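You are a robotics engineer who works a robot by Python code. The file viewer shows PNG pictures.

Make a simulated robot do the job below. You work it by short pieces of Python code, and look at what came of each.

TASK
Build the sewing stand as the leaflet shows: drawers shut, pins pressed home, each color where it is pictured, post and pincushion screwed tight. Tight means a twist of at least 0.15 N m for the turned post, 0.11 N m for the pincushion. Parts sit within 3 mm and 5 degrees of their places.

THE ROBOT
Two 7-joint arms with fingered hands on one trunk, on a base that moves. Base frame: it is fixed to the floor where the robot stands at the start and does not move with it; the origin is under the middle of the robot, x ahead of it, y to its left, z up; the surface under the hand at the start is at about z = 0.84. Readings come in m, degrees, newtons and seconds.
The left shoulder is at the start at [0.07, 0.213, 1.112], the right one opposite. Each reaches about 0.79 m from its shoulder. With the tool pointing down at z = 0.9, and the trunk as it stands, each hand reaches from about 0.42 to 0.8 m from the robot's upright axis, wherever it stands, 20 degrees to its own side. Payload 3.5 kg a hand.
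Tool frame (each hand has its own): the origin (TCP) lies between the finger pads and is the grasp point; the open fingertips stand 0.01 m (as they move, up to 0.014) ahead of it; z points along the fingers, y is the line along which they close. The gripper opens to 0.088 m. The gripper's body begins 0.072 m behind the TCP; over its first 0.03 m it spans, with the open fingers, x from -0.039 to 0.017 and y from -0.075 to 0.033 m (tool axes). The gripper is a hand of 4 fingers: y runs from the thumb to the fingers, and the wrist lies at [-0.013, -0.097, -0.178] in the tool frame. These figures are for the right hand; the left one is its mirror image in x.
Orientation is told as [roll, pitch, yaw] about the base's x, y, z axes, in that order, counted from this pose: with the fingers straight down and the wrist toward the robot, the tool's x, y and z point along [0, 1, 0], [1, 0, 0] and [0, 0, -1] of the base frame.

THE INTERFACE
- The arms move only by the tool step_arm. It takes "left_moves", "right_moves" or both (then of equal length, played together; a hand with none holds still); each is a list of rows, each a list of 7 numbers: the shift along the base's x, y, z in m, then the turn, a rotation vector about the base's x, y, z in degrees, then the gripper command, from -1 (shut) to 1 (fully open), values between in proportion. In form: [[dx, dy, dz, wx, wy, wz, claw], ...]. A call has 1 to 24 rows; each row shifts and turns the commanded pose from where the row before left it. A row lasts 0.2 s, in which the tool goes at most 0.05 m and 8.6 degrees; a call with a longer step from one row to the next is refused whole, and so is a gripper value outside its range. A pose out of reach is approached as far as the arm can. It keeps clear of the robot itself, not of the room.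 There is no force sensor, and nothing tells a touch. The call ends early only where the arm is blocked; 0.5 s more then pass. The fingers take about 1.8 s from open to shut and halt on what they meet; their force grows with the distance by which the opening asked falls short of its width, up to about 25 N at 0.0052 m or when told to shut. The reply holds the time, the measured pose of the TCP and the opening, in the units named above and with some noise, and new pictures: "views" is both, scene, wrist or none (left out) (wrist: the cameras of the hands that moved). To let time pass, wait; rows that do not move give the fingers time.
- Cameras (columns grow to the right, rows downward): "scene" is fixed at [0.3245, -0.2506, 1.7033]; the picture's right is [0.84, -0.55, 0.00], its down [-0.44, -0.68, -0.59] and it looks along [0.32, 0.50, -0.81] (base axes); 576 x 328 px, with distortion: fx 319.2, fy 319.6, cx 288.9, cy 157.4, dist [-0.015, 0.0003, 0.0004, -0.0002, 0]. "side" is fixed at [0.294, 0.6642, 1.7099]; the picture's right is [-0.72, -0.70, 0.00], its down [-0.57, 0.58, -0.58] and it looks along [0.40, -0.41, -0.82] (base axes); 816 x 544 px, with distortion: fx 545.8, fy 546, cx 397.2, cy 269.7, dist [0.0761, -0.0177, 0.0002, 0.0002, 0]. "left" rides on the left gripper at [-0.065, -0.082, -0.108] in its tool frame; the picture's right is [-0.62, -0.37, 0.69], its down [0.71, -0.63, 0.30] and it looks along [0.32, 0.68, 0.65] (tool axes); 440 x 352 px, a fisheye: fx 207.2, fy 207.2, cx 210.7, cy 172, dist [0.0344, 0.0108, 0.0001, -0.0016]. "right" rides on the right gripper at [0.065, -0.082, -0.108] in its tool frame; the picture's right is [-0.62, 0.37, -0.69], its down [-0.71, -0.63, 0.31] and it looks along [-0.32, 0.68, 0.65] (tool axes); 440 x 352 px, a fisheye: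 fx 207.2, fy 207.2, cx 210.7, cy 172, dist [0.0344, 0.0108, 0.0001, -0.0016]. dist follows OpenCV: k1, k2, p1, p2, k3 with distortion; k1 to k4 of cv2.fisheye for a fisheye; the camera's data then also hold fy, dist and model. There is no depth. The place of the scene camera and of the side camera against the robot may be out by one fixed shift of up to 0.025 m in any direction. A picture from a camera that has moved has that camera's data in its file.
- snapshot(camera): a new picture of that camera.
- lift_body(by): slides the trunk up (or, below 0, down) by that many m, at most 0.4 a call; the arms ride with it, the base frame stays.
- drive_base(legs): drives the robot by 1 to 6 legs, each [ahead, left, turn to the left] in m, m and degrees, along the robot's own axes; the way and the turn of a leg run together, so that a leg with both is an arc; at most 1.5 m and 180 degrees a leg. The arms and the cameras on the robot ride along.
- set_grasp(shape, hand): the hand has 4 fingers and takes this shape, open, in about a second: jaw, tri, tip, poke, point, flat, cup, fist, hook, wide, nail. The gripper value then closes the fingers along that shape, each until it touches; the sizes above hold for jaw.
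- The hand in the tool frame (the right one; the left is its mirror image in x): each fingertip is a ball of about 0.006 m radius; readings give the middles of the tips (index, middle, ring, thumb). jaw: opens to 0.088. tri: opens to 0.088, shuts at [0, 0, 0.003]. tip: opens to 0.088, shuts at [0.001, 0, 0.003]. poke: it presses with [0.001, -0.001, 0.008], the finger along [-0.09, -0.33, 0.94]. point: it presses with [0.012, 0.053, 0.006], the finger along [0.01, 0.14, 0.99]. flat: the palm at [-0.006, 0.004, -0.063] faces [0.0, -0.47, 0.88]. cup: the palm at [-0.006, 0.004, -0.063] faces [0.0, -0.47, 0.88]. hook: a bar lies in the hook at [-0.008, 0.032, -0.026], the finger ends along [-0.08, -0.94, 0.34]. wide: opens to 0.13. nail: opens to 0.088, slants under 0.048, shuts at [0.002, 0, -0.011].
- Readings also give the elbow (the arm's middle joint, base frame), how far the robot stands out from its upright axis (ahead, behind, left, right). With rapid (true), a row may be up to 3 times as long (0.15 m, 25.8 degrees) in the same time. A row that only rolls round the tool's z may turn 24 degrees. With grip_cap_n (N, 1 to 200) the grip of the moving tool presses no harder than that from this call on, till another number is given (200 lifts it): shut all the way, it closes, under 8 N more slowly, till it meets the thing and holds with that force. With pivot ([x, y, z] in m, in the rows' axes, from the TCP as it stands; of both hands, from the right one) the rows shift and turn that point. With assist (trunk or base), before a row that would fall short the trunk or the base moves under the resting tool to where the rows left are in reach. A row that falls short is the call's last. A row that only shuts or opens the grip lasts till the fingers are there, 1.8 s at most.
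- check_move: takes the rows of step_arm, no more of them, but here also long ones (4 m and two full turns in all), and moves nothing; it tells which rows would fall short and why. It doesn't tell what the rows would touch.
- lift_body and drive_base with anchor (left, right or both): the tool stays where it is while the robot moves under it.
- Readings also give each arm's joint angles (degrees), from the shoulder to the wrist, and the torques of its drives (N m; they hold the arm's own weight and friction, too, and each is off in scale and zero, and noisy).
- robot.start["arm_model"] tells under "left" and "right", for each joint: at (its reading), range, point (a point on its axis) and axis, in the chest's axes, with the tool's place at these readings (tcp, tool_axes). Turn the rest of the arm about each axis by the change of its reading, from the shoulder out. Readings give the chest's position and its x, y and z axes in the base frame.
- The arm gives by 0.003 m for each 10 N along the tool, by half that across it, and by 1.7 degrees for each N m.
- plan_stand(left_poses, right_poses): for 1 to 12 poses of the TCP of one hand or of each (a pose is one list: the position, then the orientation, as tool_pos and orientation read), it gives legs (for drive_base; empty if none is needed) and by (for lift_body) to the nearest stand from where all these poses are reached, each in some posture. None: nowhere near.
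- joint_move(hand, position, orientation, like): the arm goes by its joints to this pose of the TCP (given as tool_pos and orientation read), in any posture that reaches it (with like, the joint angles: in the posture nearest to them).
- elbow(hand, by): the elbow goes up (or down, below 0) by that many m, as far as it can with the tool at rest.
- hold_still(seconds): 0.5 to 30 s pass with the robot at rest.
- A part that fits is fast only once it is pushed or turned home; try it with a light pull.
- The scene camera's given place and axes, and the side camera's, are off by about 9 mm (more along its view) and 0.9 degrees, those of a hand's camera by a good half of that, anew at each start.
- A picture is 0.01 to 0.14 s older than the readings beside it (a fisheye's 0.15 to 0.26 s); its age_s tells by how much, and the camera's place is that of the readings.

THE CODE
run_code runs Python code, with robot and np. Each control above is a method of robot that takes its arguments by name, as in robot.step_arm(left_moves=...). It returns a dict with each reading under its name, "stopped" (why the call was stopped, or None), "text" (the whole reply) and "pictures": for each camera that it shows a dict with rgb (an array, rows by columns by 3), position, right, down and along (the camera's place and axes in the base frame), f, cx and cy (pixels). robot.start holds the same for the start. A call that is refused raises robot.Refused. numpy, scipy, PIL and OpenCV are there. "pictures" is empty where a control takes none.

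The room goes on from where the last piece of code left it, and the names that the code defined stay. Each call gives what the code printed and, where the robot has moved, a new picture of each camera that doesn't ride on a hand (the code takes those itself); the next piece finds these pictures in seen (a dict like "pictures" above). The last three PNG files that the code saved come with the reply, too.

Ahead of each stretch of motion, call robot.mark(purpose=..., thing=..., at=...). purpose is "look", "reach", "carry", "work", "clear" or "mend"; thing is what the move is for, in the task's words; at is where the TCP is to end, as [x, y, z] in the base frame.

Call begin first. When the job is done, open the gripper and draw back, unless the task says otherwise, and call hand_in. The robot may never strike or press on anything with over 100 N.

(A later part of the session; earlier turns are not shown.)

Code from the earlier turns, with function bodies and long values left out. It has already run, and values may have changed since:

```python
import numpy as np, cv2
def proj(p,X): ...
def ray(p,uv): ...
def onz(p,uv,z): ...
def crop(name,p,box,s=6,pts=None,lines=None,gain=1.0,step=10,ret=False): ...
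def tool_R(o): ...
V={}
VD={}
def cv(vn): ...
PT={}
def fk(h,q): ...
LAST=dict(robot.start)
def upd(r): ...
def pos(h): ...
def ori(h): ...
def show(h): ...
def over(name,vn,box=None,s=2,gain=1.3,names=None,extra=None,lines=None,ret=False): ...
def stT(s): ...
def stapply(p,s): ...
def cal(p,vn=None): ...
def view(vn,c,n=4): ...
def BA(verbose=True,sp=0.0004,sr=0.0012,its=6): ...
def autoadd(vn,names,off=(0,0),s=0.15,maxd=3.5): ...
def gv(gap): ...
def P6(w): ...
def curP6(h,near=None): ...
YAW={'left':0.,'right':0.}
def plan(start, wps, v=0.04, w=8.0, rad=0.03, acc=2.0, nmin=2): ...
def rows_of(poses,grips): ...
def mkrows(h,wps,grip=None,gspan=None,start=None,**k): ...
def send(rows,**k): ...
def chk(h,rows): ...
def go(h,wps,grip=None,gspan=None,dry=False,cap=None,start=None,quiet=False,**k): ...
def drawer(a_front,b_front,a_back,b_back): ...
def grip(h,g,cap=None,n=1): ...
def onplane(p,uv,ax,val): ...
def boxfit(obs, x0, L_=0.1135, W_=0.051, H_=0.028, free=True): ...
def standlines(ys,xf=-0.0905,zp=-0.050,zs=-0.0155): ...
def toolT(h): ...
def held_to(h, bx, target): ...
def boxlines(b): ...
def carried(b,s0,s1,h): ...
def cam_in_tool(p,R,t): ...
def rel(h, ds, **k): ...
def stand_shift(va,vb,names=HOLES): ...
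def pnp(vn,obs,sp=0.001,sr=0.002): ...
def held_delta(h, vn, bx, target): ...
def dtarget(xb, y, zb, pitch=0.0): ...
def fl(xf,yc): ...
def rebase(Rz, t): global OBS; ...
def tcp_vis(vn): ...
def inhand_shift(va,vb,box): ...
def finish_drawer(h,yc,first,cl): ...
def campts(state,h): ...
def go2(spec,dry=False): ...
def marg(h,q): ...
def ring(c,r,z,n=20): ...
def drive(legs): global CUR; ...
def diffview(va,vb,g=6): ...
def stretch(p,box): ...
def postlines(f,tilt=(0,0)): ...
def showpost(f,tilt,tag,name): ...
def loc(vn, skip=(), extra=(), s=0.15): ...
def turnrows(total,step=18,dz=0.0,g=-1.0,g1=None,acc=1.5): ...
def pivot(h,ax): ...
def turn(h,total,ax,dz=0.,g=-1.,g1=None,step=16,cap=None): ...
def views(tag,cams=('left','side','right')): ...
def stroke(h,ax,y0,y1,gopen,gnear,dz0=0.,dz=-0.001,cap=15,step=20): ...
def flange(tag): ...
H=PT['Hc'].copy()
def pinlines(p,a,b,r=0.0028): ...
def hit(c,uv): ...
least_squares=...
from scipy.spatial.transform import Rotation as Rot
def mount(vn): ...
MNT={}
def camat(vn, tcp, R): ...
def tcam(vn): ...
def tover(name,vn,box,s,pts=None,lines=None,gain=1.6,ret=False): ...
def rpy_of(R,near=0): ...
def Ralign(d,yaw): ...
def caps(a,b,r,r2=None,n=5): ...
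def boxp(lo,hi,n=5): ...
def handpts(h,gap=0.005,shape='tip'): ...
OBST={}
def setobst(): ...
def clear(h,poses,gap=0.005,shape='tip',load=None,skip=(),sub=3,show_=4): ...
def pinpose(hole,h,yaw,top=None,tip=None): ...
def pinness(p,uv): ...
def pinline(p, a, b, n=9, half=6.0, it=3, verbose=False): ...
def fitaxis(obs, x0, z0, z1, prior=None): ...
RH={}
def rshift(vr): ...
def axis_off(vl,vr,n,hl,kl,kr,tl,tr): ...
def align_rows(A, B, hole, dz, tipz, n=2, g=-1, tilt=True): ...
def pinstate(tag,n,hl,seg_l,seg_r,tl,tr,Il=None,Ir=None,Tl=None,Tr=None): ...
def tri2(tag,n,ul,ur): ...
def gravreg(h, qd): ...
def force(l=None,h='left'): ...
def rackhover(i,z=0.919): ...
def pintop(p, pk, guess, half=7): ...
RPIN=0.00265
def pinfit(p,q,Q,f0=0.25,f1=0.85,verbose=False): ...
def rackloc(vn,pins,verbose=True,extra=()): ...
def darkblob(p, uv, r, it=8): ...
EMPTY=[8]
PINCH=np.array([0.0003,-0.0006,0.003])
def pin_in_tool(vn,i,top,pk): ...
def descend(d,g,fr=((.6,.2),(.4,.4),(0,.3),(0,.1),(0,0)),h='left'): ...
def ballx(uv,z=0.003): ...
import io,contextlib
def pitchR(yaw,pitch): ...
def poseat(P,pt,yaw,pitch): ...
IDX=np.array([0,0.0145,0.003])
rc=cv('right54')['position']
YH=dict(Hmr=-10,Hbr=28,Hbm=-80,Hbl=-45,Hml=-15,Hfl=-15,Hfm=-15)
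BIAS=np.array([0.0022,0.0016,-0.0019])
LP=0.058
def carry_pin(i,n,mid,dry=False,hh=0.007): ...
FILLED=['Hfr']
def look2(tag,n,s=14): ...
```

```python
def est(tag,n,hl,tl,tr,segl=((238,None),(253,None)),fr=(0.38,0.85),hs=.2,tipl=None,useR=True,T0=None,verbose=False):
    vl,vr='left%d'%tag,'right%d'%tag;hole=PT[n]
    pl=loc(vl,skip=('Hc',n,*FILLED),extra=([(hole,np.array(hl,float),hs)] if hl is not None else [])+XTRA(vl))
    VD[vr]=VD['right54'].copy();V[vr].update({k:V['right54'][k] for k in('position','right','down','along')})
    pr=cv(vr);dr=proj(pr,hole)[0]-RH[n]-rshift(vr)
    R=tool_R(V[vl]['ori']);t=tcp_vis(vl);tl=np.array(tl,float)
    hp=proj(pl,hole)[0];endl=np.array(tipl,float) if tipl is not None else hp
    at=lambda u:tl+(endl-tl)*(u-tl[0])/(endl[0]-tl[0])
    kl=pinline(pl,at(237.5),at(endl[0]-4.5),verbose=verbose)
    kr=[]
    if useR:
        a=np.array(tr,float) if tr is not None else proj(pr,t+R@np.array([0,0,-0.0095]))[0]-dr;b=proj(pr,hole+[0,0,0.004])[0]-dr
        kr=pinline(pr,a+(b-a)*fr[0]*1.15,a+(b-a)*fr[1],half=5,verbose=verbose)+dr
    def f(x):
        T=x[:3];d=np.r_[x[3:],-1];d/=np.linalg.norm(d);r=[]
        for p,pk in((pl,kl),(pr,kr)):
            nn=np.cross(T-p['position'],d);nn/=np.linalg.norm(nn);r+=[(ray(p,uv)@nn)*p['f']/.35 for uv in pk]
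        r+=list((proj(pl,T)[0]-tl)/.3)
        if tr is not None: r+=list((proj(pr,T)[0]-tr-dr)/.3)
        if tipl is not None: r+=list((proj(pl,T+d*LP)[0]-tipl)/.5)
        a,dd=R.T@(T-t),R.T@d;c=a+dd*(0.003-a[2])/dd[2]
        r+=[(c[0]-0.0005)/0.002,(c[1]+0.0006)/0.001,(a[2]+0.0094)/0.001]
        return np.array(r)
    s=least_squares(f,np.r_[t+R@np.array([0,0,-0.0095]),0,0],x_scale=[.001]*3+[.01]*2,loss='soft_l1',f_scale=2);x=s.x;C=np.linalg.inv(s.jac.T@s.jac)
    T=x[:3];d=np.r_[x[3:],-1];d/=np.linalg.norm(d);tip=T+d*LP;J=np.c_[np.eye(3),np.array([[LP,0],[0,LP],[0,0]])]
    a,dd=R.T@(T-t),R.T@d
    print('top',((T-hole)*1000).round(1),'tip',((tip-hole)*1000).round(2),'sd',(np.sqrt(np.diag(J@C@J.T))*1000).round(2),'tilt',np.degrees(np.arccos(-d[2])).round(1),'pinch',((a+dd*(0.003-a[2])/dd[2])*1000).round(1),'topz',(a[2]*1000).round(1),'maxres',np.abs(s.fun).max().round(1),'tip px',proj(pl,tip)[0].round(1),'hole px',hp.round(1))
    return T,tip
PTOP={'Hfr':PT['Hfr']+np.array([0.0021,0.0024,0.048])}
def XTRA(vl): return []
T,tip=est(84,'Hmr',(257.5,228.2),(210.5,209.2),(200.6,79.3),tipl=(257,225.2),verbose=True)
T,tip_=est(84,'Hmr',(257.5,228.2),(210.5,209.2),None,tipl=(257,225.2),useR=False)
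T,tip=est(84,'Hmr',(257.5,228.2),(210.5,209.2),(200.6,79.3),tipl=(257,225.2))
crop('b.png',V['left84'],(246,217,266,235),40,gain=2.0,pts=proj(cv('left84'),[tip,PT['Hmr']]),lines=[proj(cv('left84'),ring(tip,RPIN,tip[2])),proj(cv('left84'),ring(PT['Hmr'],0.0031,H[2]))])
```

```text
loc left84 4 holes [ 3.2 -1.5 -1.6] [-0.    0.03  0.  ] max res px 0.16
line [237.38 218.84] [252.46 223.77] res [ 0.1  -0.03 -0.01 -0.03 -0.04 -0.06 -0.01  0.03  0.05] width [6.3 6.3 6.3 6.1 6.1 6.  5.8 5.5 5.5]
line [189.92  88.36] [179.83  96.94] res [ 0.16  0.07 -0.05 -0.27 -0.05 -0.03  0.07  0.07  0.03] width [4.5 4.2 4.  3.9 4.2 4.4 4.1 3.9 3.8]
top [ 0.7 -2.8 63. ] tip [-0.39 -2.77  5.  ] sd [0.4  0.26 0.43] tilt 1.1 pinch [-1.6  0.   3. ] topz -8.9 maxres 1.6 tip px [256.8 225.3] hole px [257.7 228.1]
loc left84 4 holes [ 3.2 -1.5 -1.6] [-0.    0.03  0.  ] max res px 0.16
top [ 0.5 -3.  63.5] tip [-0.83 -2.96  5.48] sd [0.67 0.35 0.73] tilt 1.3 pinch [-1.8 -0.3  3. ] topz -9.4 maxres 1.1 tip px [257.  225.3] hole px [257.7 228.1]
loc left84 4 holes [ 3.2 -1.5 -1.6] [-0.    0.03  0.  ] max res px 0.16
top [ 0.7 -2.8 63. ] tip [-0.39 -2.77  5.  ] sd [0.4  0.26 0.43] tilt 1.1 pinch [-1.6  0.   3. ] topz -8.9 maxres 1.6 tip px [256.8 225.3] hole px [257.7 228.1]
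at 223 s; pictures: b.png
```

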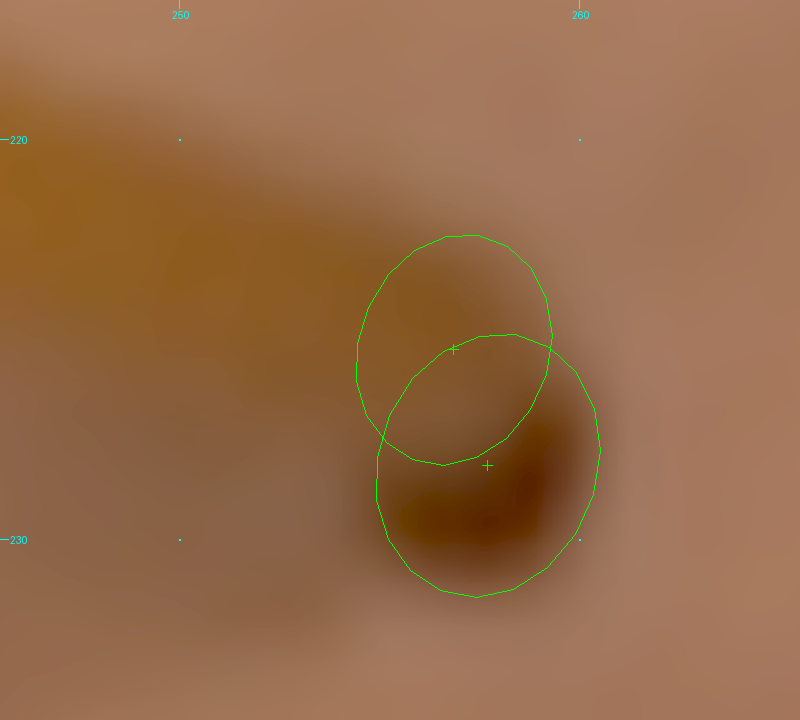

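```python
AIM=np.array([0.0002,0.0002])
def to_mouth(n,tip,T,h=0.0017,tilt=True):
    d=(T-tip)/np.linalg.norm(T-tip);ax=np.cross(d,[0,0,1.])
    if not tilt or np.linalg.norm(ax)<np.radians(1.5): ax*=0
    t=tcp_vis(LASTL());tip2=t+Rot.from_rotvec(ax).apply(tip-t);sh=PT[n]+np.r_[AIM,h]-tip2
    rows=[[float(v) for v in [sh[0]*f,sh[1]*f,sh[2]*z,*(np.degrees(ax)*f),-1]] for f,z in((.7,.4),(.3,.6),(0,0))]
    send({'left':rows});show('left');print(np.round(sh*1000,1),np.degrees(ax).round(1),force()[0])
def LASTL(): return [v for v in V if v.startswith('left')][-1]
to_mouth('Hmr',(tip+tip_)/2,T)
look2(85,'Hmr')
```

```text
left t 223.9 pos [0.5891 0.2129 0.9515] ori [-0.4 -4.3 -9.6] gap 0.0001 q [136.4, -0.8, 55.0, 113.0, 49.1, 10.2, 11.8] stop None chest [0.1127, 0.2396, 1.112]
[ 0.8  3.1 -3.5] [ 0. -0.  0.] [0.2 0.2 0.1]
loc left85 3 holes [ 2.2 -0.7 -2.2] [0.   0.06 0.03] max res px 0.11
at 224 s; pictures: scene, side, b.png, a.png
```

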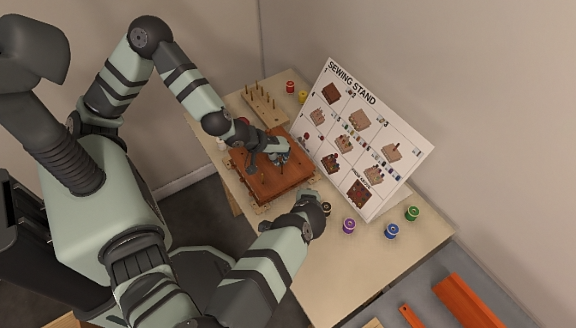

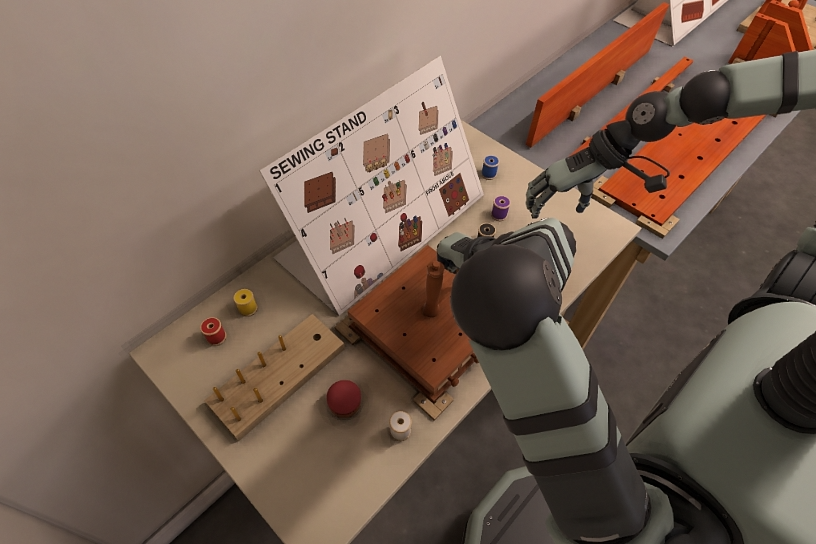

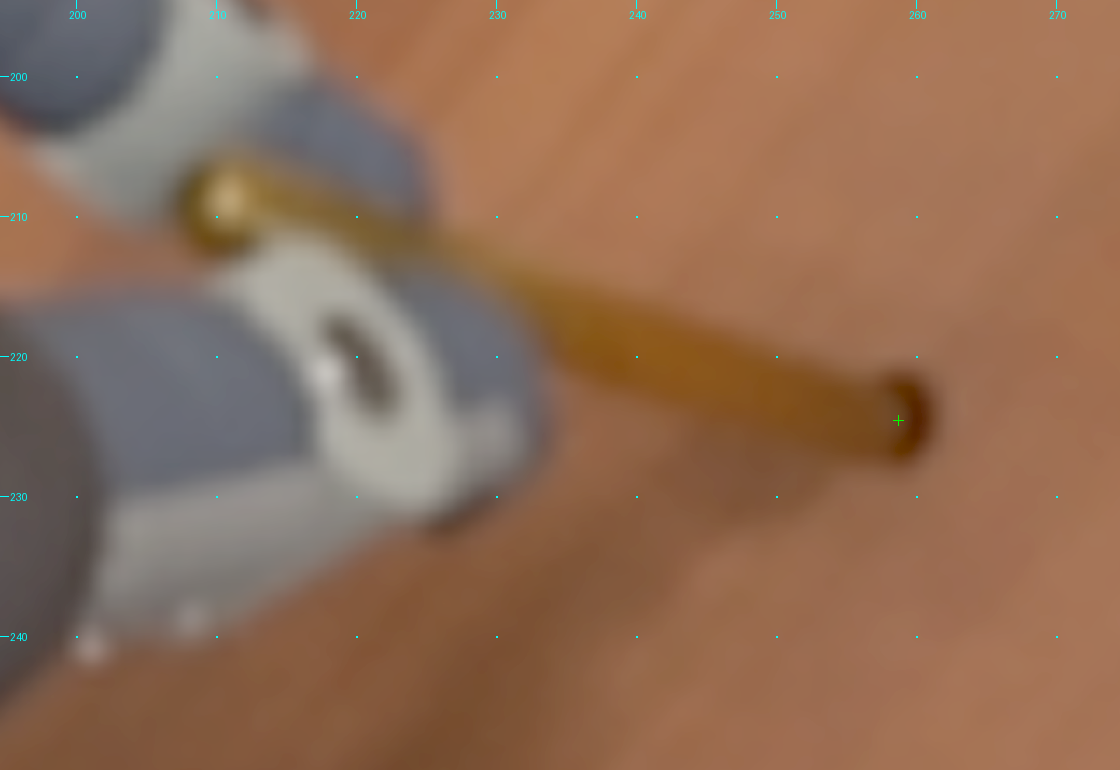

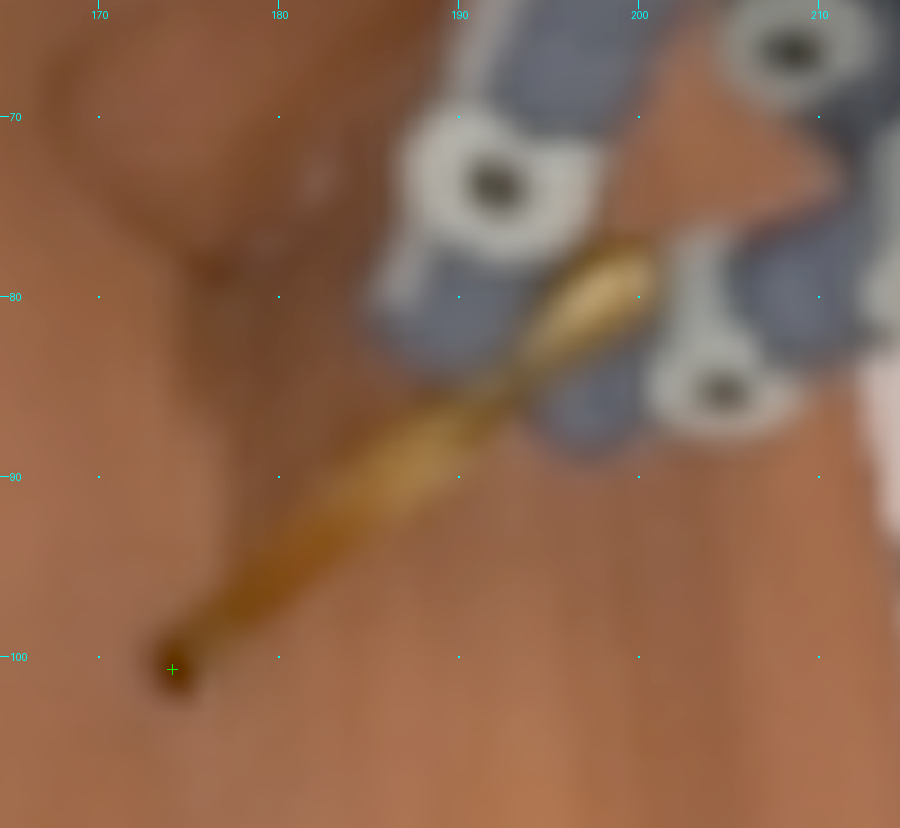

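```python
T,tip=est(85,'Hmr',(258.6,224.5),(210.5,209.1),(198.3,79.2),tipl=(257,225.1))
def feed(n,tip,T,ztop=0.051,cap=None):
    sh=PT[n]+np.r_[AIM,0]-tip;dz=PT[n][2]+ztop-T[2];r=dz+0.0005
    rows=[[float(sh[0]),float(sh[1]),-0.0005,0,0,0,-1]]+[[0,0,float(r*f),0,0,0,-1] for f in(.25,.3,.28,.17,0)]
    robot.mark(purpose='work',thing='pin',at=[round(float(v),3) for v in PT[n]+[0,0,0.038]])
    send({'left':rows},**({} if cap is None else dict(grip_cap_n=cap)));show('left');print(np.round(sh*1000,1),dz.round(4),LAST['left_fingertips'],force()[0])
feed('Hmr',tip,T)
look2(86,'Hmr')
```

```text
loc left85 4 holes [ 2.2 -0.6 -2.2] [0.01 0.06 0.04] max res px 0.08
top [ 1.1  1.  59.3] tip [0.15 1.02 1.34] sd [0.41 0.26 0.44] tilt 1.0 pinch [-1.8 -0.2  3. ] topz -9.3 maxres 3.3 tip px [257.1 225. ] hole px [258.7 224.6]
left t 225.1 pos [0.5887 0.2117 0.9444] ori [-0.4 -4.7 -9.5] gap 0.0001 q [135.6, -1.4, 54.6, 112.8, 48.9, 11.1, 12.1] stop None chest [0.1123, 0.2397, 1.1121]
[ 0.1 -0.8 -1.3] -0.0083 [[-0.0008, 0.0058, 0.004], [0.0078, -0.0022, -0.0454], [0.0211, -0.0045, -0.0538], [0.0, -0.0072, 0.003]] [-0.6  0.4  4.4]
loc left86 3 holes [ 1.2 -0.2 -3.1] [0.   0.03 0.05] max res px 0.12
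at 225 s; pictures: scene, side, b.png, a.png
```

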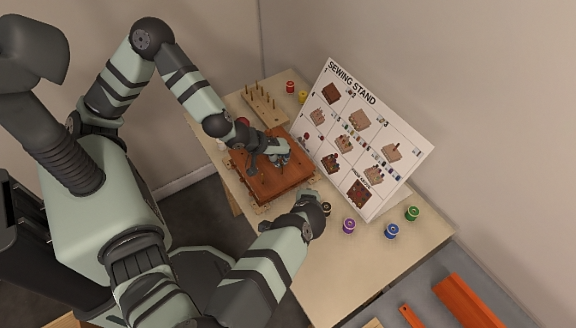

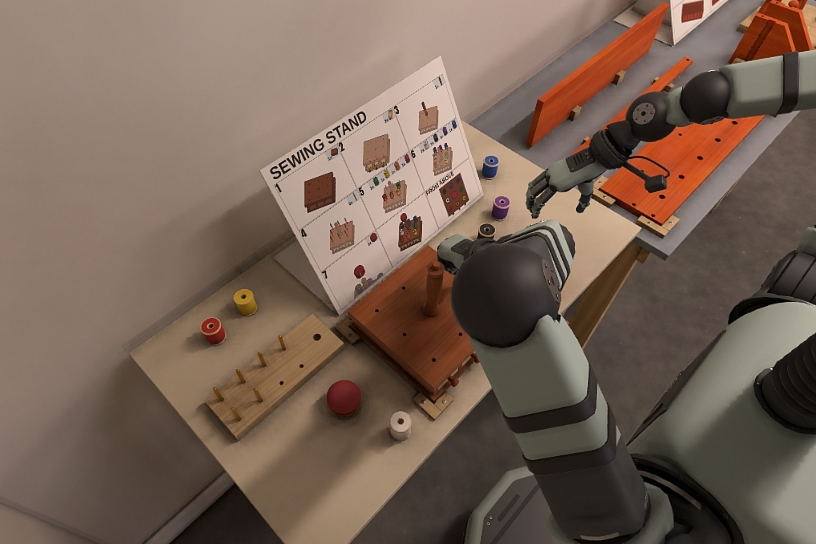

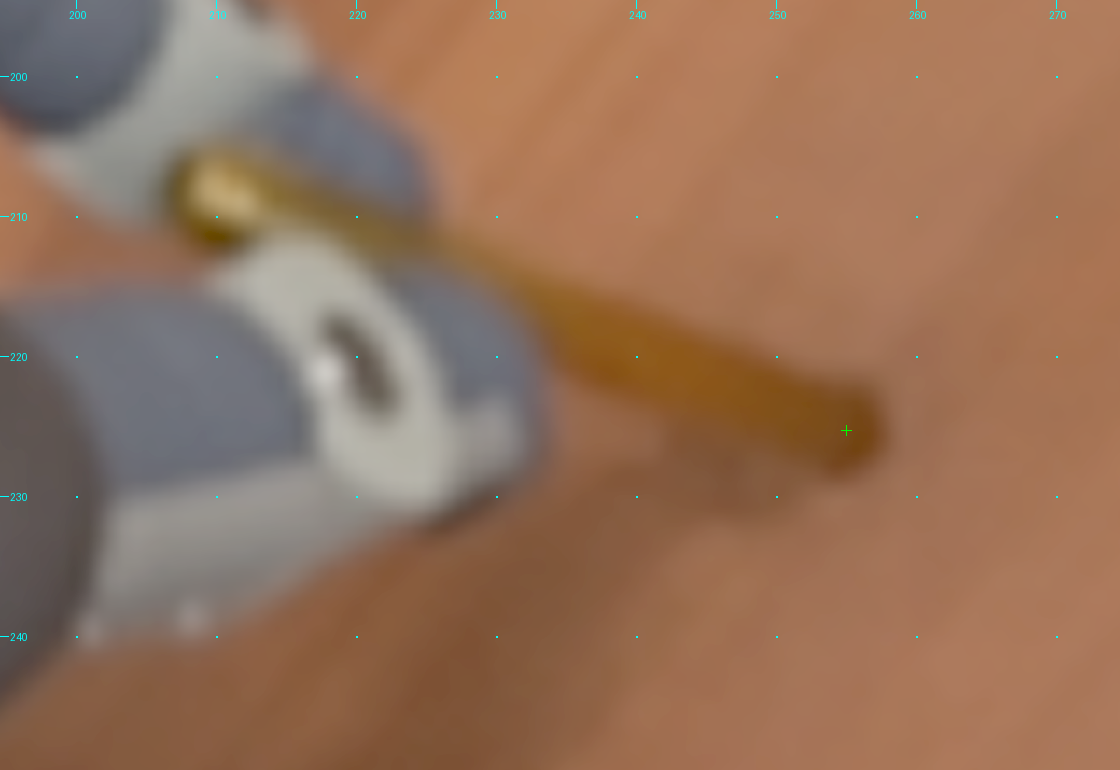

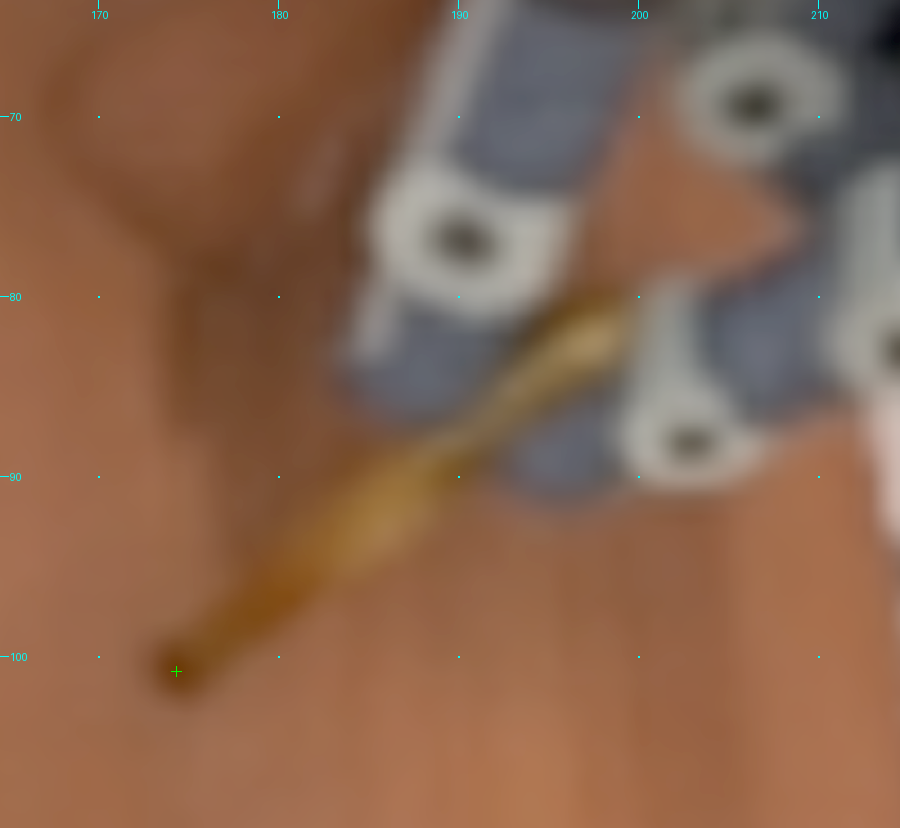

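```python
T,tip=est(86,'Hmr',(254.8,225.2),(209.8,208.6),(197.2,82.3))
GP=gv(0.018)
def to_press(n,T,hover=0.0125,pitch=-12,roll=0):
    # open, rise, and bring the index ball over the pin's head
    s=curP6('left');t=tcp_vis(LASTL());F=force()[0];slack=np.array([0,0,-max(F[2],0)*0.0004])
    e=poseat(T+[0,0,hover],IDX,YH[n],pitch);e[:3]+=s[:3]-t-slack
    send({'left':[[0,0,0,0,0,0,GP]]})
    W=[s+[0,0,(e[2]-s[2])*0.85,0,0,0],e]
    rows,poses=mkrows('left',W,start=s,v=0.014,w=4,rad=0.006,acc=1.5)
    clear('left',poses[-3:]-np.r_[s[:3]-t,0,0,0],gap=0.018,skip=('stand',))
    send({'left':rows+[[0,0,0,0,0,0,GP]]});show('left');print(LAST['left_fingertips'])
to_press('Hmr',T)
look2(87,'Hmr',s=14)
crop('b.png',V['left87'],(195,185,275,245),14,gain=1.8,pts=proj(cv('left87'),PT['Hmr']))
```

```text
loc left86 4 holes [ 1.3 -0.1 -3.1] [0.01 0.02 0.07] max res px 0.13
top [ 2.4 -0.2 54.4] tip [-0.97 -0.46 -3.45] sd [0.91 0.5  0.6 ] tilt 3.4 pinch [-1.7 -0.4  3. ] topz -8.9 maxres 2.7 tip px [258.  226.2] hole px [255.  225.3]
clear [('post', 17, 0.0, [0.039, -0.003, -0.072]), ('stud', 19, 0.0, [0.039, -0.003, -0.072]), ('Pfr', 24, 2.0, [0.0, -0.027, -0.014]), ('leaflet', 158, 0.0, [0.033, 0.037, -0.01])]
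left t 228.1 pos [0.575  0.2135 0.9665] ori [  0.3 -11.9 -10. ] gap 0.0179 q [140.7, -2.9, 56.6, 120.5, 52.7, 17.9, 20.3] stop None chest [0.1126, 0.2396, 1.112]
[[-0.0007, 0.0145, 0.0035], [0.0072, -0.0033, -0.0398], [0.021, -0.0068, -0.0459], [-0.0001, -0.0168, 0.0023]]
loc left87 3 holes [ 1.4 -0.5 -2. ] [0.03 0.17 0.15] max res px 0.41
at 228 s; pictures: scene, side, a.png, b.png
```

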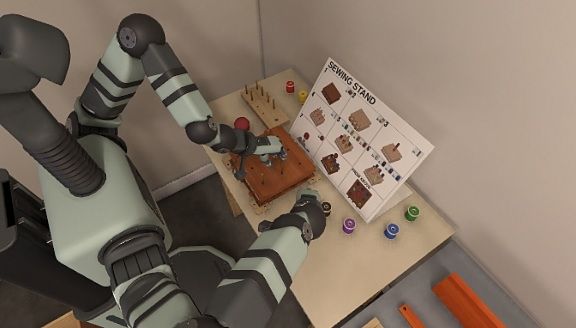

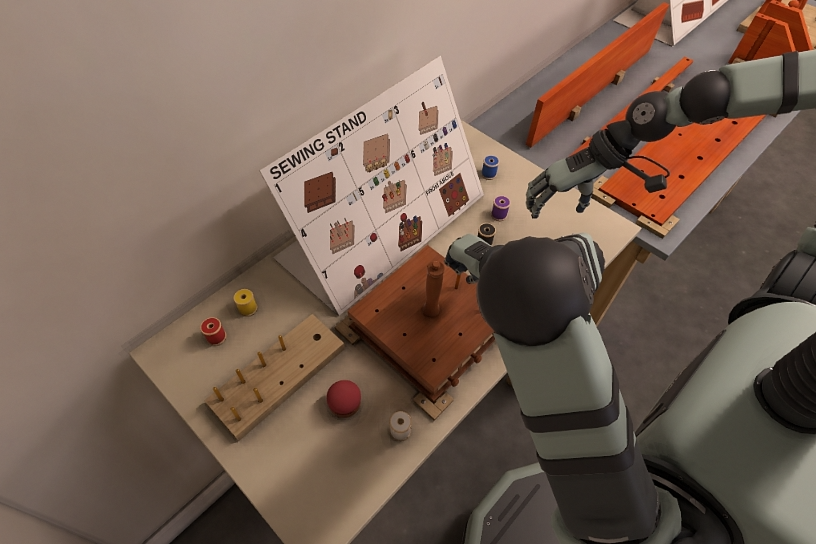

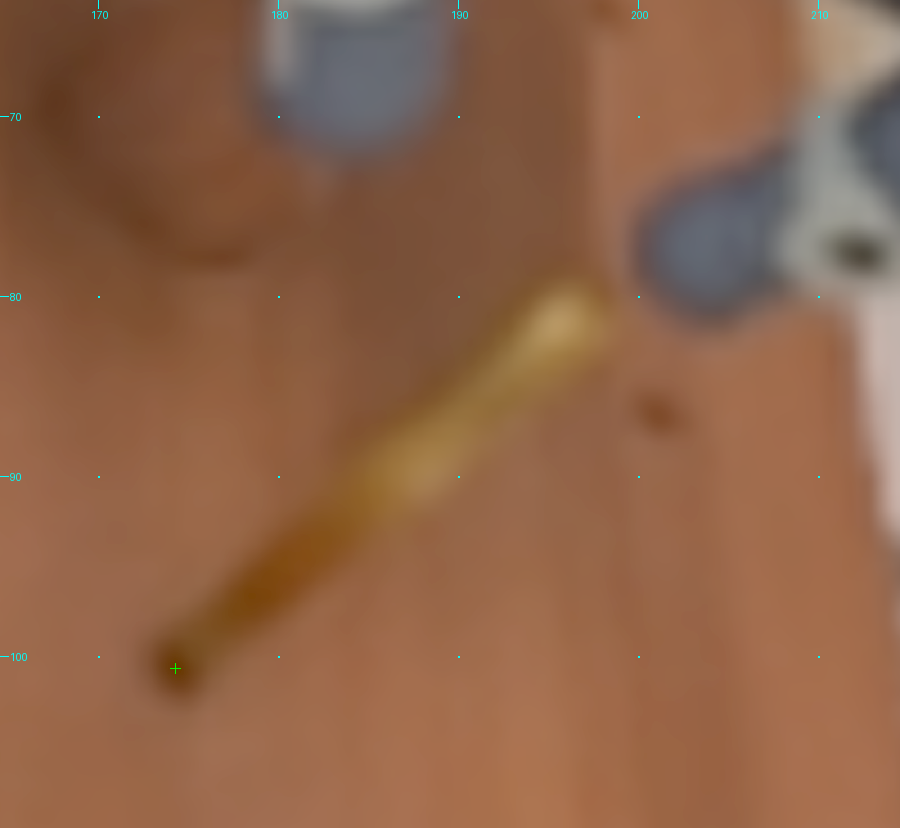

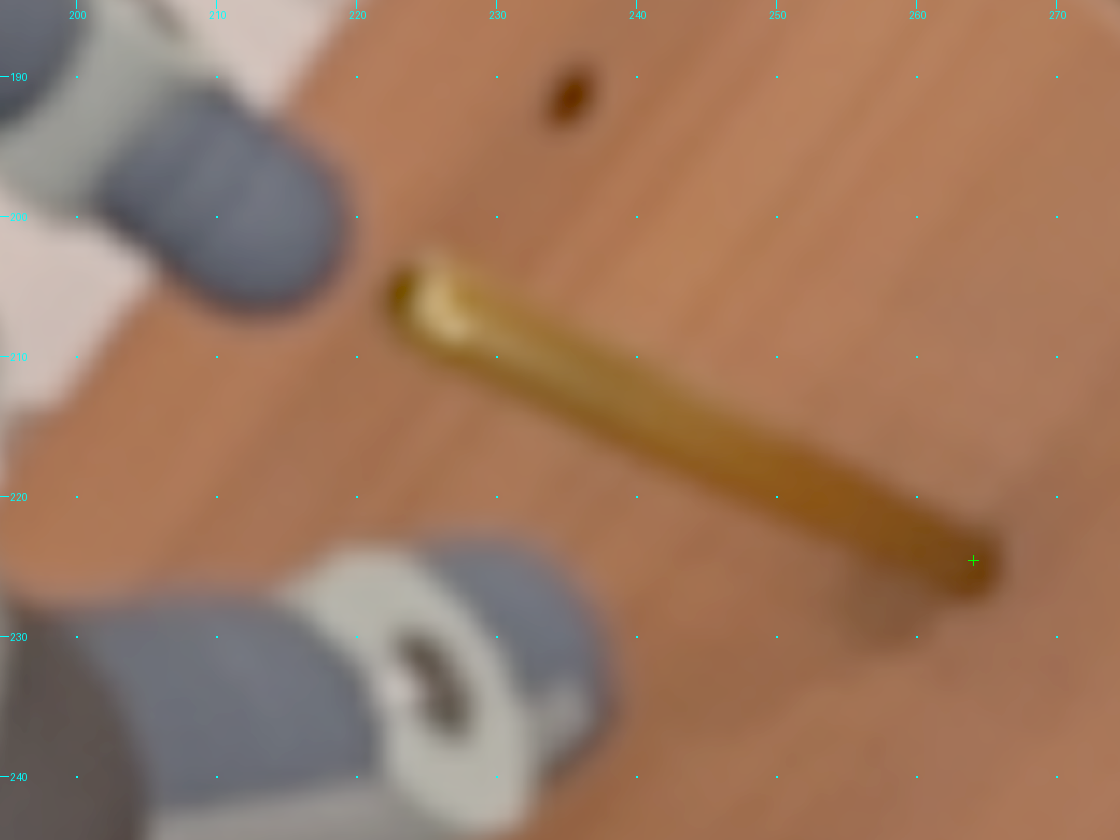

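```python
def head(tag,n,hl,tl,tr,zt=0.0535,useR=True,sz=0.001):
    # the standing pin's head: both cameras and a prior on its height
    vl,vr='left%d'%tag,'right%d'%tag;hole=PT[n]
    pl=loc(vl,skip=('Hc',n,*FILLED),extra=[(hole,np.array(hl,float),.3)]+XTRA(vl))
    VD[vr]=VD['right54'].copy();V[vr].update({k:V['right54'][k] for k in('position','right','down','along')})
    pr=cv(vr);dr=proj(pr,hole)[0]-RH[n]-rshift(vr)
    f=lambda X:np.r_[(proj(pl,X)[0]-tl)/.3,(proj(pr,X)[0]-tr-dr)/.3 if tr is not None else [],(X[2]-hole[2]-zt)/sz]
    s=least_squares(f,hole+[0,0,zt],x_scale=.001);T=s.x
    R=tool_R(V[vl]['ori']);t=tcp_vis(vl);print('head',((T-hole)*1000).round(1),'res',s.fun.round(1),'in tool',(R.T@(T-t)*1000).round(1))
    return T
T=head(87,'Hmr',(263.6,224.7),(225.3,206.2),(195.8,81.7),sz=0.003)
Fb=tri2(87,'Hmr',(212.6,200.3),(204.3,77.2));R=tool_R(V['left87']['ori']);print('index in tool',(R.T@(Fb-tcp_vis('left87'))*1000).round(1),(onz(tcam('left87'),np.array([212.6,200.3]),0.0033)*1000).round(1))
```

```text
loc left87 4 holes [ 1.5 -0.6 -2.1] [0.02 0.18 0.2 ] max res px 0.3
head [-0.2 -0.8 53.9] res [ 1.   0.6  1.8 -0.5  0.1] in tool [-1.6 10.4 14.7]
  rel hole mm [ 3.8  0.6 65.8] [array([-0.6, -0.3]), array([-0.3,  0.1])]
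index in tool [ 0.5 16.5  3.9] [ 0.4 15.6  3.3]
at 228 s; pictures: none, as the robot has not moved
```

```python
def idxball(vn,uv): return tcp_vis(vn)+tool_R(V[vn]['ori'])@onz(tcam(vn),np.array(uv,float),0.0034)
def press1(n,T,Fb,zc=0.046):
    d=T-Fb;lat=np.r_[d[:2],0];gap=-d[2]-0.0085;tot=Fb[2]-PT[n][2]-zc;rest=tot-gap
    back=(PT[n]+np.r_[AIM,0]-T)*[1,1,0]
    rows=[[*(lat[:2]*.85),-gap*.3],[*(lat[:2]*.15),-gap*.7]]+[[*(back[:2]*b),-rest*f] for f,b in((.2,.5),(.27,.5),(.28,0),(.25,0),(0,0))]
    robot.mark(purpose='work',thing='pin (press home)',at=[round(float(v),3) for v in PT[n]+[0,0,0.055]])
    send({'left':[[float(v) for v in r]+[0,0,0,GP] for r in rows]},grip_cap_n=25);show('left');print((lat*1000).round(1),gap.round(4),LAST['left_fingertips'],force()[0])
Fb=(Fb+idxball('left87',(212.6,200.3)))/2
press1('Hmr',T,Fb)
look2(88,'Hmr');crop('b.png',V['left88'],(195,185,275,245),14,gain=1.8,pts=proj(cv('left88'),PT['Hmr']))
```

```text
left t 229.6 pos [0.5725 0.2119 0.9531] ori [  0.2 -12.8 -10. ] gap 0.0184 q [139.0, -4.7, 55.5, 121.0, 52.9, 21.2, 22.4] stop None chest [0.1119, 0.2387, 1.1104]
[-3.6 -1.4  0. ] 0.0035 [[-0.0001, 0.0153, 0.003], [0.0072, -0.0033, -0.0398], [0.021, -0.0068, -0.0459], [-0.0001, -0.0168, 0.0023]] [ 1.6 -1.  13.7]
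loc left88 3 holes [-0.3 -2.8 -4.1] [0.02 0.02 0.13] max res px 0.24
at 230 s; pictures: scene, side, a.png, b.png
```

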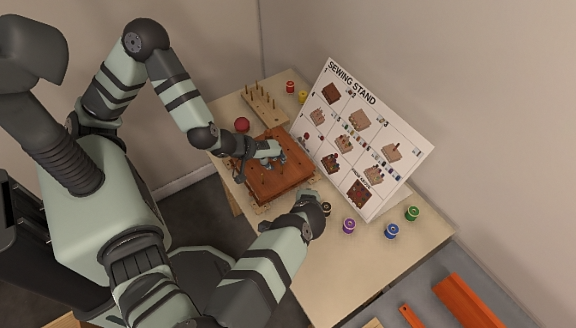

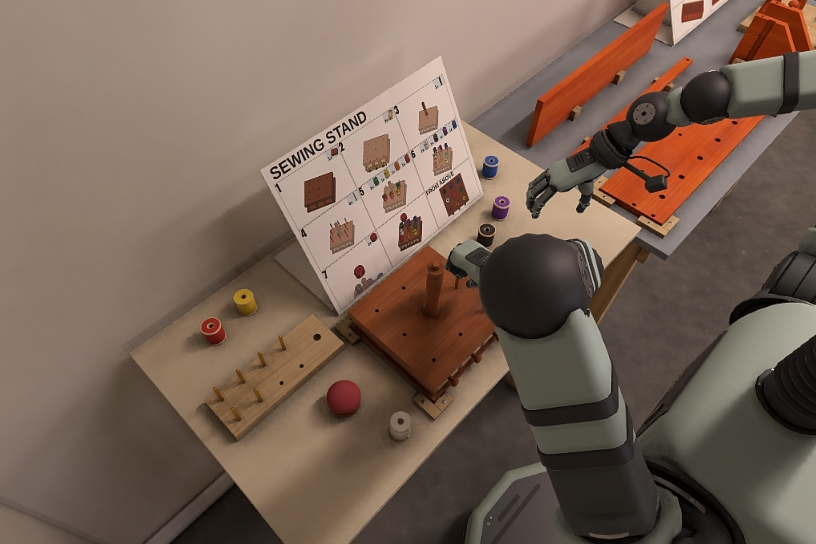

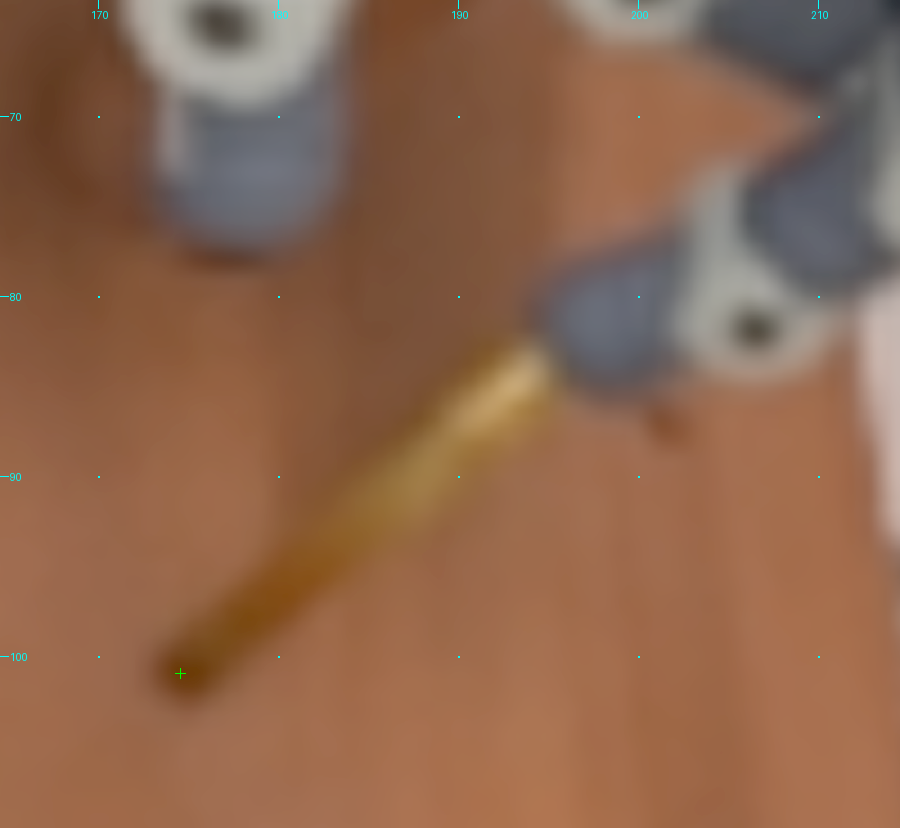

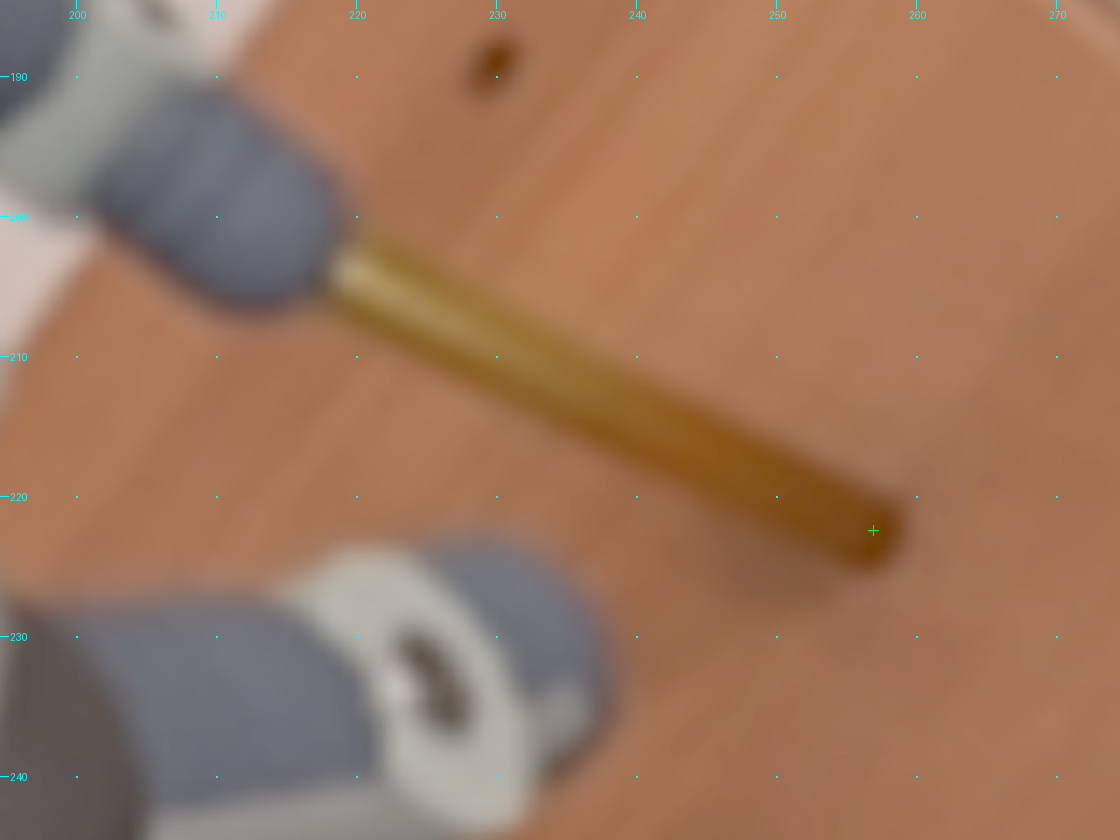

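```python
def ballh(tag,n,hl=None,uv=(212.6,200.3)):
    vl='left%d'%tag
    if hl is not None: loc(vl,skip=('Hc',n,*FILLED),extra=[(PT[n],np.array(hl,float),.3)]+XTRA(vl))
    b=idxball(vl,uv);print('fingertip',((b-PT[n])*1000).round(1));return b
ballh(88,'Hmr',(256.6,222.4))
send({'left':[[0,0.0003,-0.0028,0,0,0,GP],[0,0.0003,-0.0025,0,0,0,GP],[0,0,0,0,0,0,GP]]});show('left');print(LAST['left_fingertips'],force()[0])
look2(89,'Hmr');crop('b.png',V['left89'],(195,185,275,245),14,gain=1.8,pts=proj(cv('left89'),PT['Hmr']));ballh(89,'Hmr')
```

```text
loc left88 4 holes [-0.3 -2.8 -4.2] [0.02 0.02 0.15] max res px 0.2
fingertip [ 1.  -0.4 56.1]
left t 230.4 pos [0.5727 0.2108 0.9528] ori [  0.1 -13.5  -9.9] gap 0.0185 q [138.8, -5.1, 55.2, 120.9, 53.0, 22.0, 22.9] stop None chest [0.1114, 0.2391, 1.1106]
[[-0.0001, 0.0153, 0.003], [0.0072, -0.0033, -0.0398], [0.021, -0.0068, -0.0459], [-0.0001, -0.0168, 0.0023]] [ 0.5 -0.4 22.3]
loc left89 3 holes [ 1.7 -0.2 -1.7] [-0.03  0.    0.03] max res px 0.17
fingertip [ 1.6 -0.6 52.9]
at 230 s; pictures: scene, side, a.png, b.png
```

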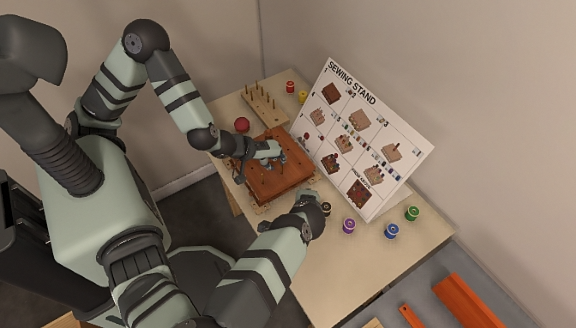

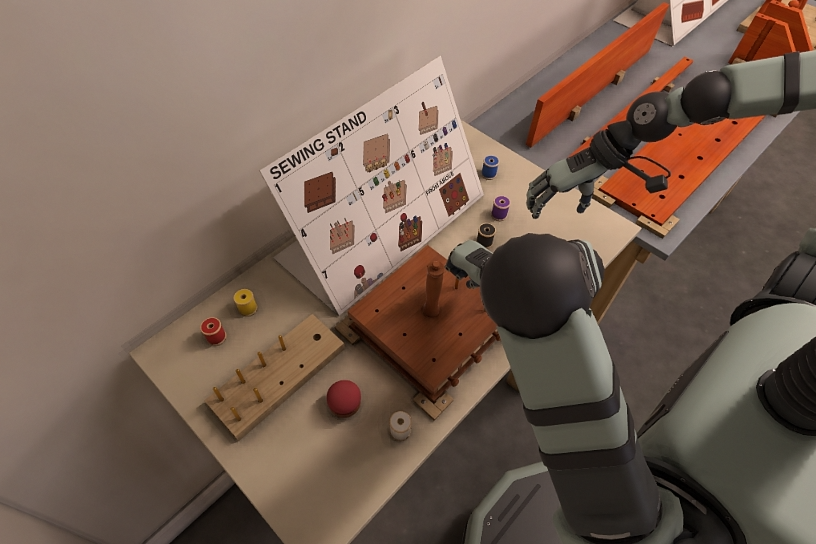

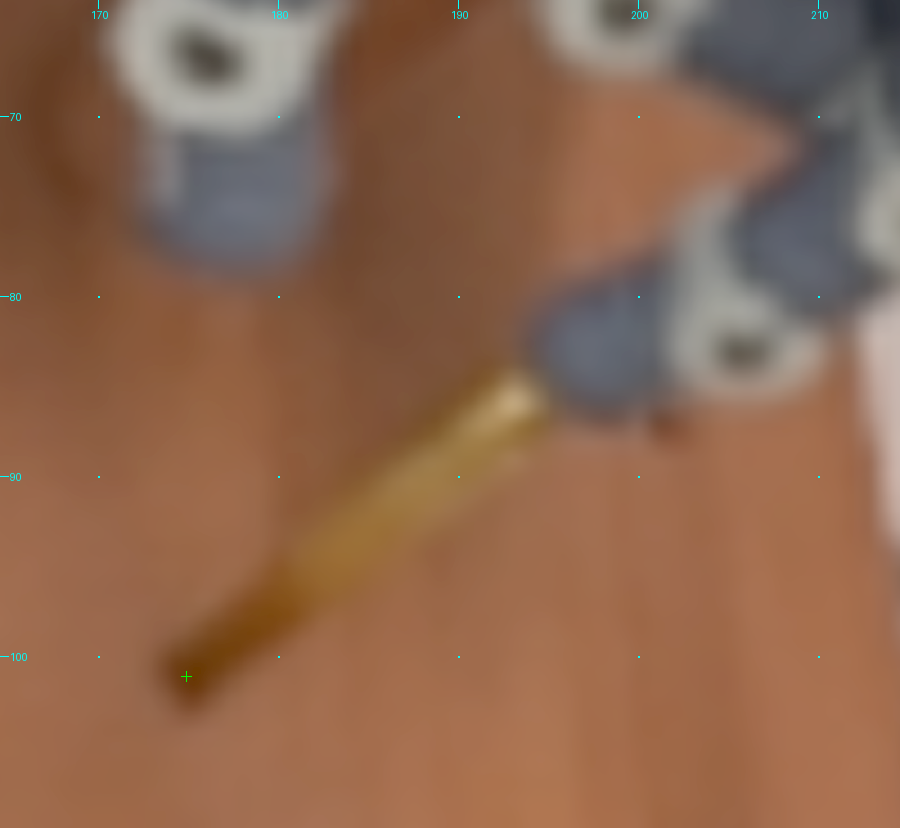

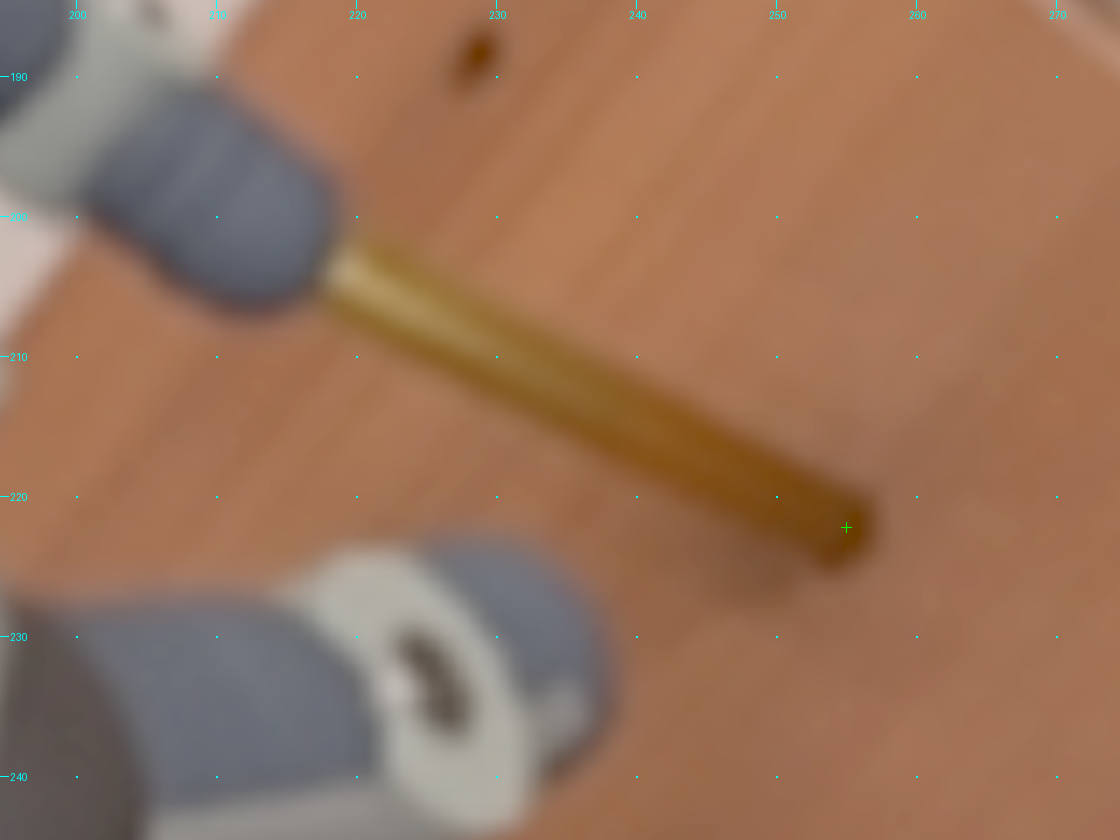

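```python
CMD={}
_send=send
def send(rows,**k):
    for h in rows:
        if h in CMD:
            p,R=CMD[h]
            for r in rows[h]: p=p+np.array(r[:3]);R=Rot.from_rotvec(r[3:6],degrees=True).as_matrix()@R
            CMD[h]=(p,R)
    return _send(rows,**k)
def anchor(vn): h=V[vn]['cam'];CMD[h]=(tcp_vis(vn),tool_R(V[vn]['ori']))
def cmd6(h): return np.r_[CMD[h][0],rpy_of(CMD[h][1],YAW[h])]
def gov(h,W,grip=None,gspan=None,tail=1,gap=0.018,shape='tip',load=None,skip=('stand',),dry=False,cap=None,**k):
    # waypoints in the frame of the pictures, from the tracked command
    rows,poses=mkrows(h,W,grip,gspan,start=cmd6(h),**k)
    clear(h,poses,gap=gap,shape=shape,load=load,skip=skip)
    if dry: print(len(rows),chk(h,rows)['text'][:300]);return rows,poses
    send({h:rows+[[0,0,0,0,0,0,rows[-1][6]]]*tail},**({} if cap is None else dict(grip_cap_n=cap)));YAW[h]=poses[-1][5];show(h)
IDX=np.array([0.0004,0.0158,0.0034]);PINCH=np.array([0.001,-0.0006,0.003])
c=poseat(PT['Hmr']+[0.0002,0.0008,0.0407],IDX,-10,-12);CMD['left']=(c[:3],tool_R(c[3:]))
def to_pull(n,T=None):
    s=cmd6('left');P=PT[n]+np.r_[AIM,0.037] if T is None else np.r_[(T[:2]*0.77+PT[n][:2]*0.23),PT[n][2]+0.037]
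    e=poseat(P,PINCH,YH[n],-4.5);up=PT[n][2]+0.061-(s[:3]+tool_R(s[3:])@IDX)[2]
    robot.mark(purpose='work',thing='pin (light pull)',at=[round(float(v),3) for v in e[:3]])
    gov('left',[s+[0,0,up,0,0,0],e+[0,0,0.021,0,0,0],e],v=0.012,w=4,rad=0.007,acc=1.5,grip=gv(0.015),gspan=(1.5,2.5))
to_pull('Hmr')
look2(90,'Hmr')
```

```text
clear [('Pfr', 5, 0.0, [0.0, -0.028, -0.03]), ('post', 12, 0.0, [0.039, 0.021, -0.072]), ('stud', 19, 0.0, [0.039, 0.021, -0.072]), ('leaflet', 140, 7.0, [0.033, 0.037, -0.01])]
left t 232.2 pos [0.5882 0.2085 0.9402] ori [  0.3  -4.3 -10.2] gap 0.0136 q [135.7, -2.5, 53.9, 112.8, 48.2, 11.1, 12.2] stop None chest [0.1147, 0.2398, 1.1108]
loc left90 3 holes [-0.1 -1.7 -2.7] [-0.   -0.07  0.  ] max res px 0.17
at 232 s; pictures: scene, side, b.png, a.png
```

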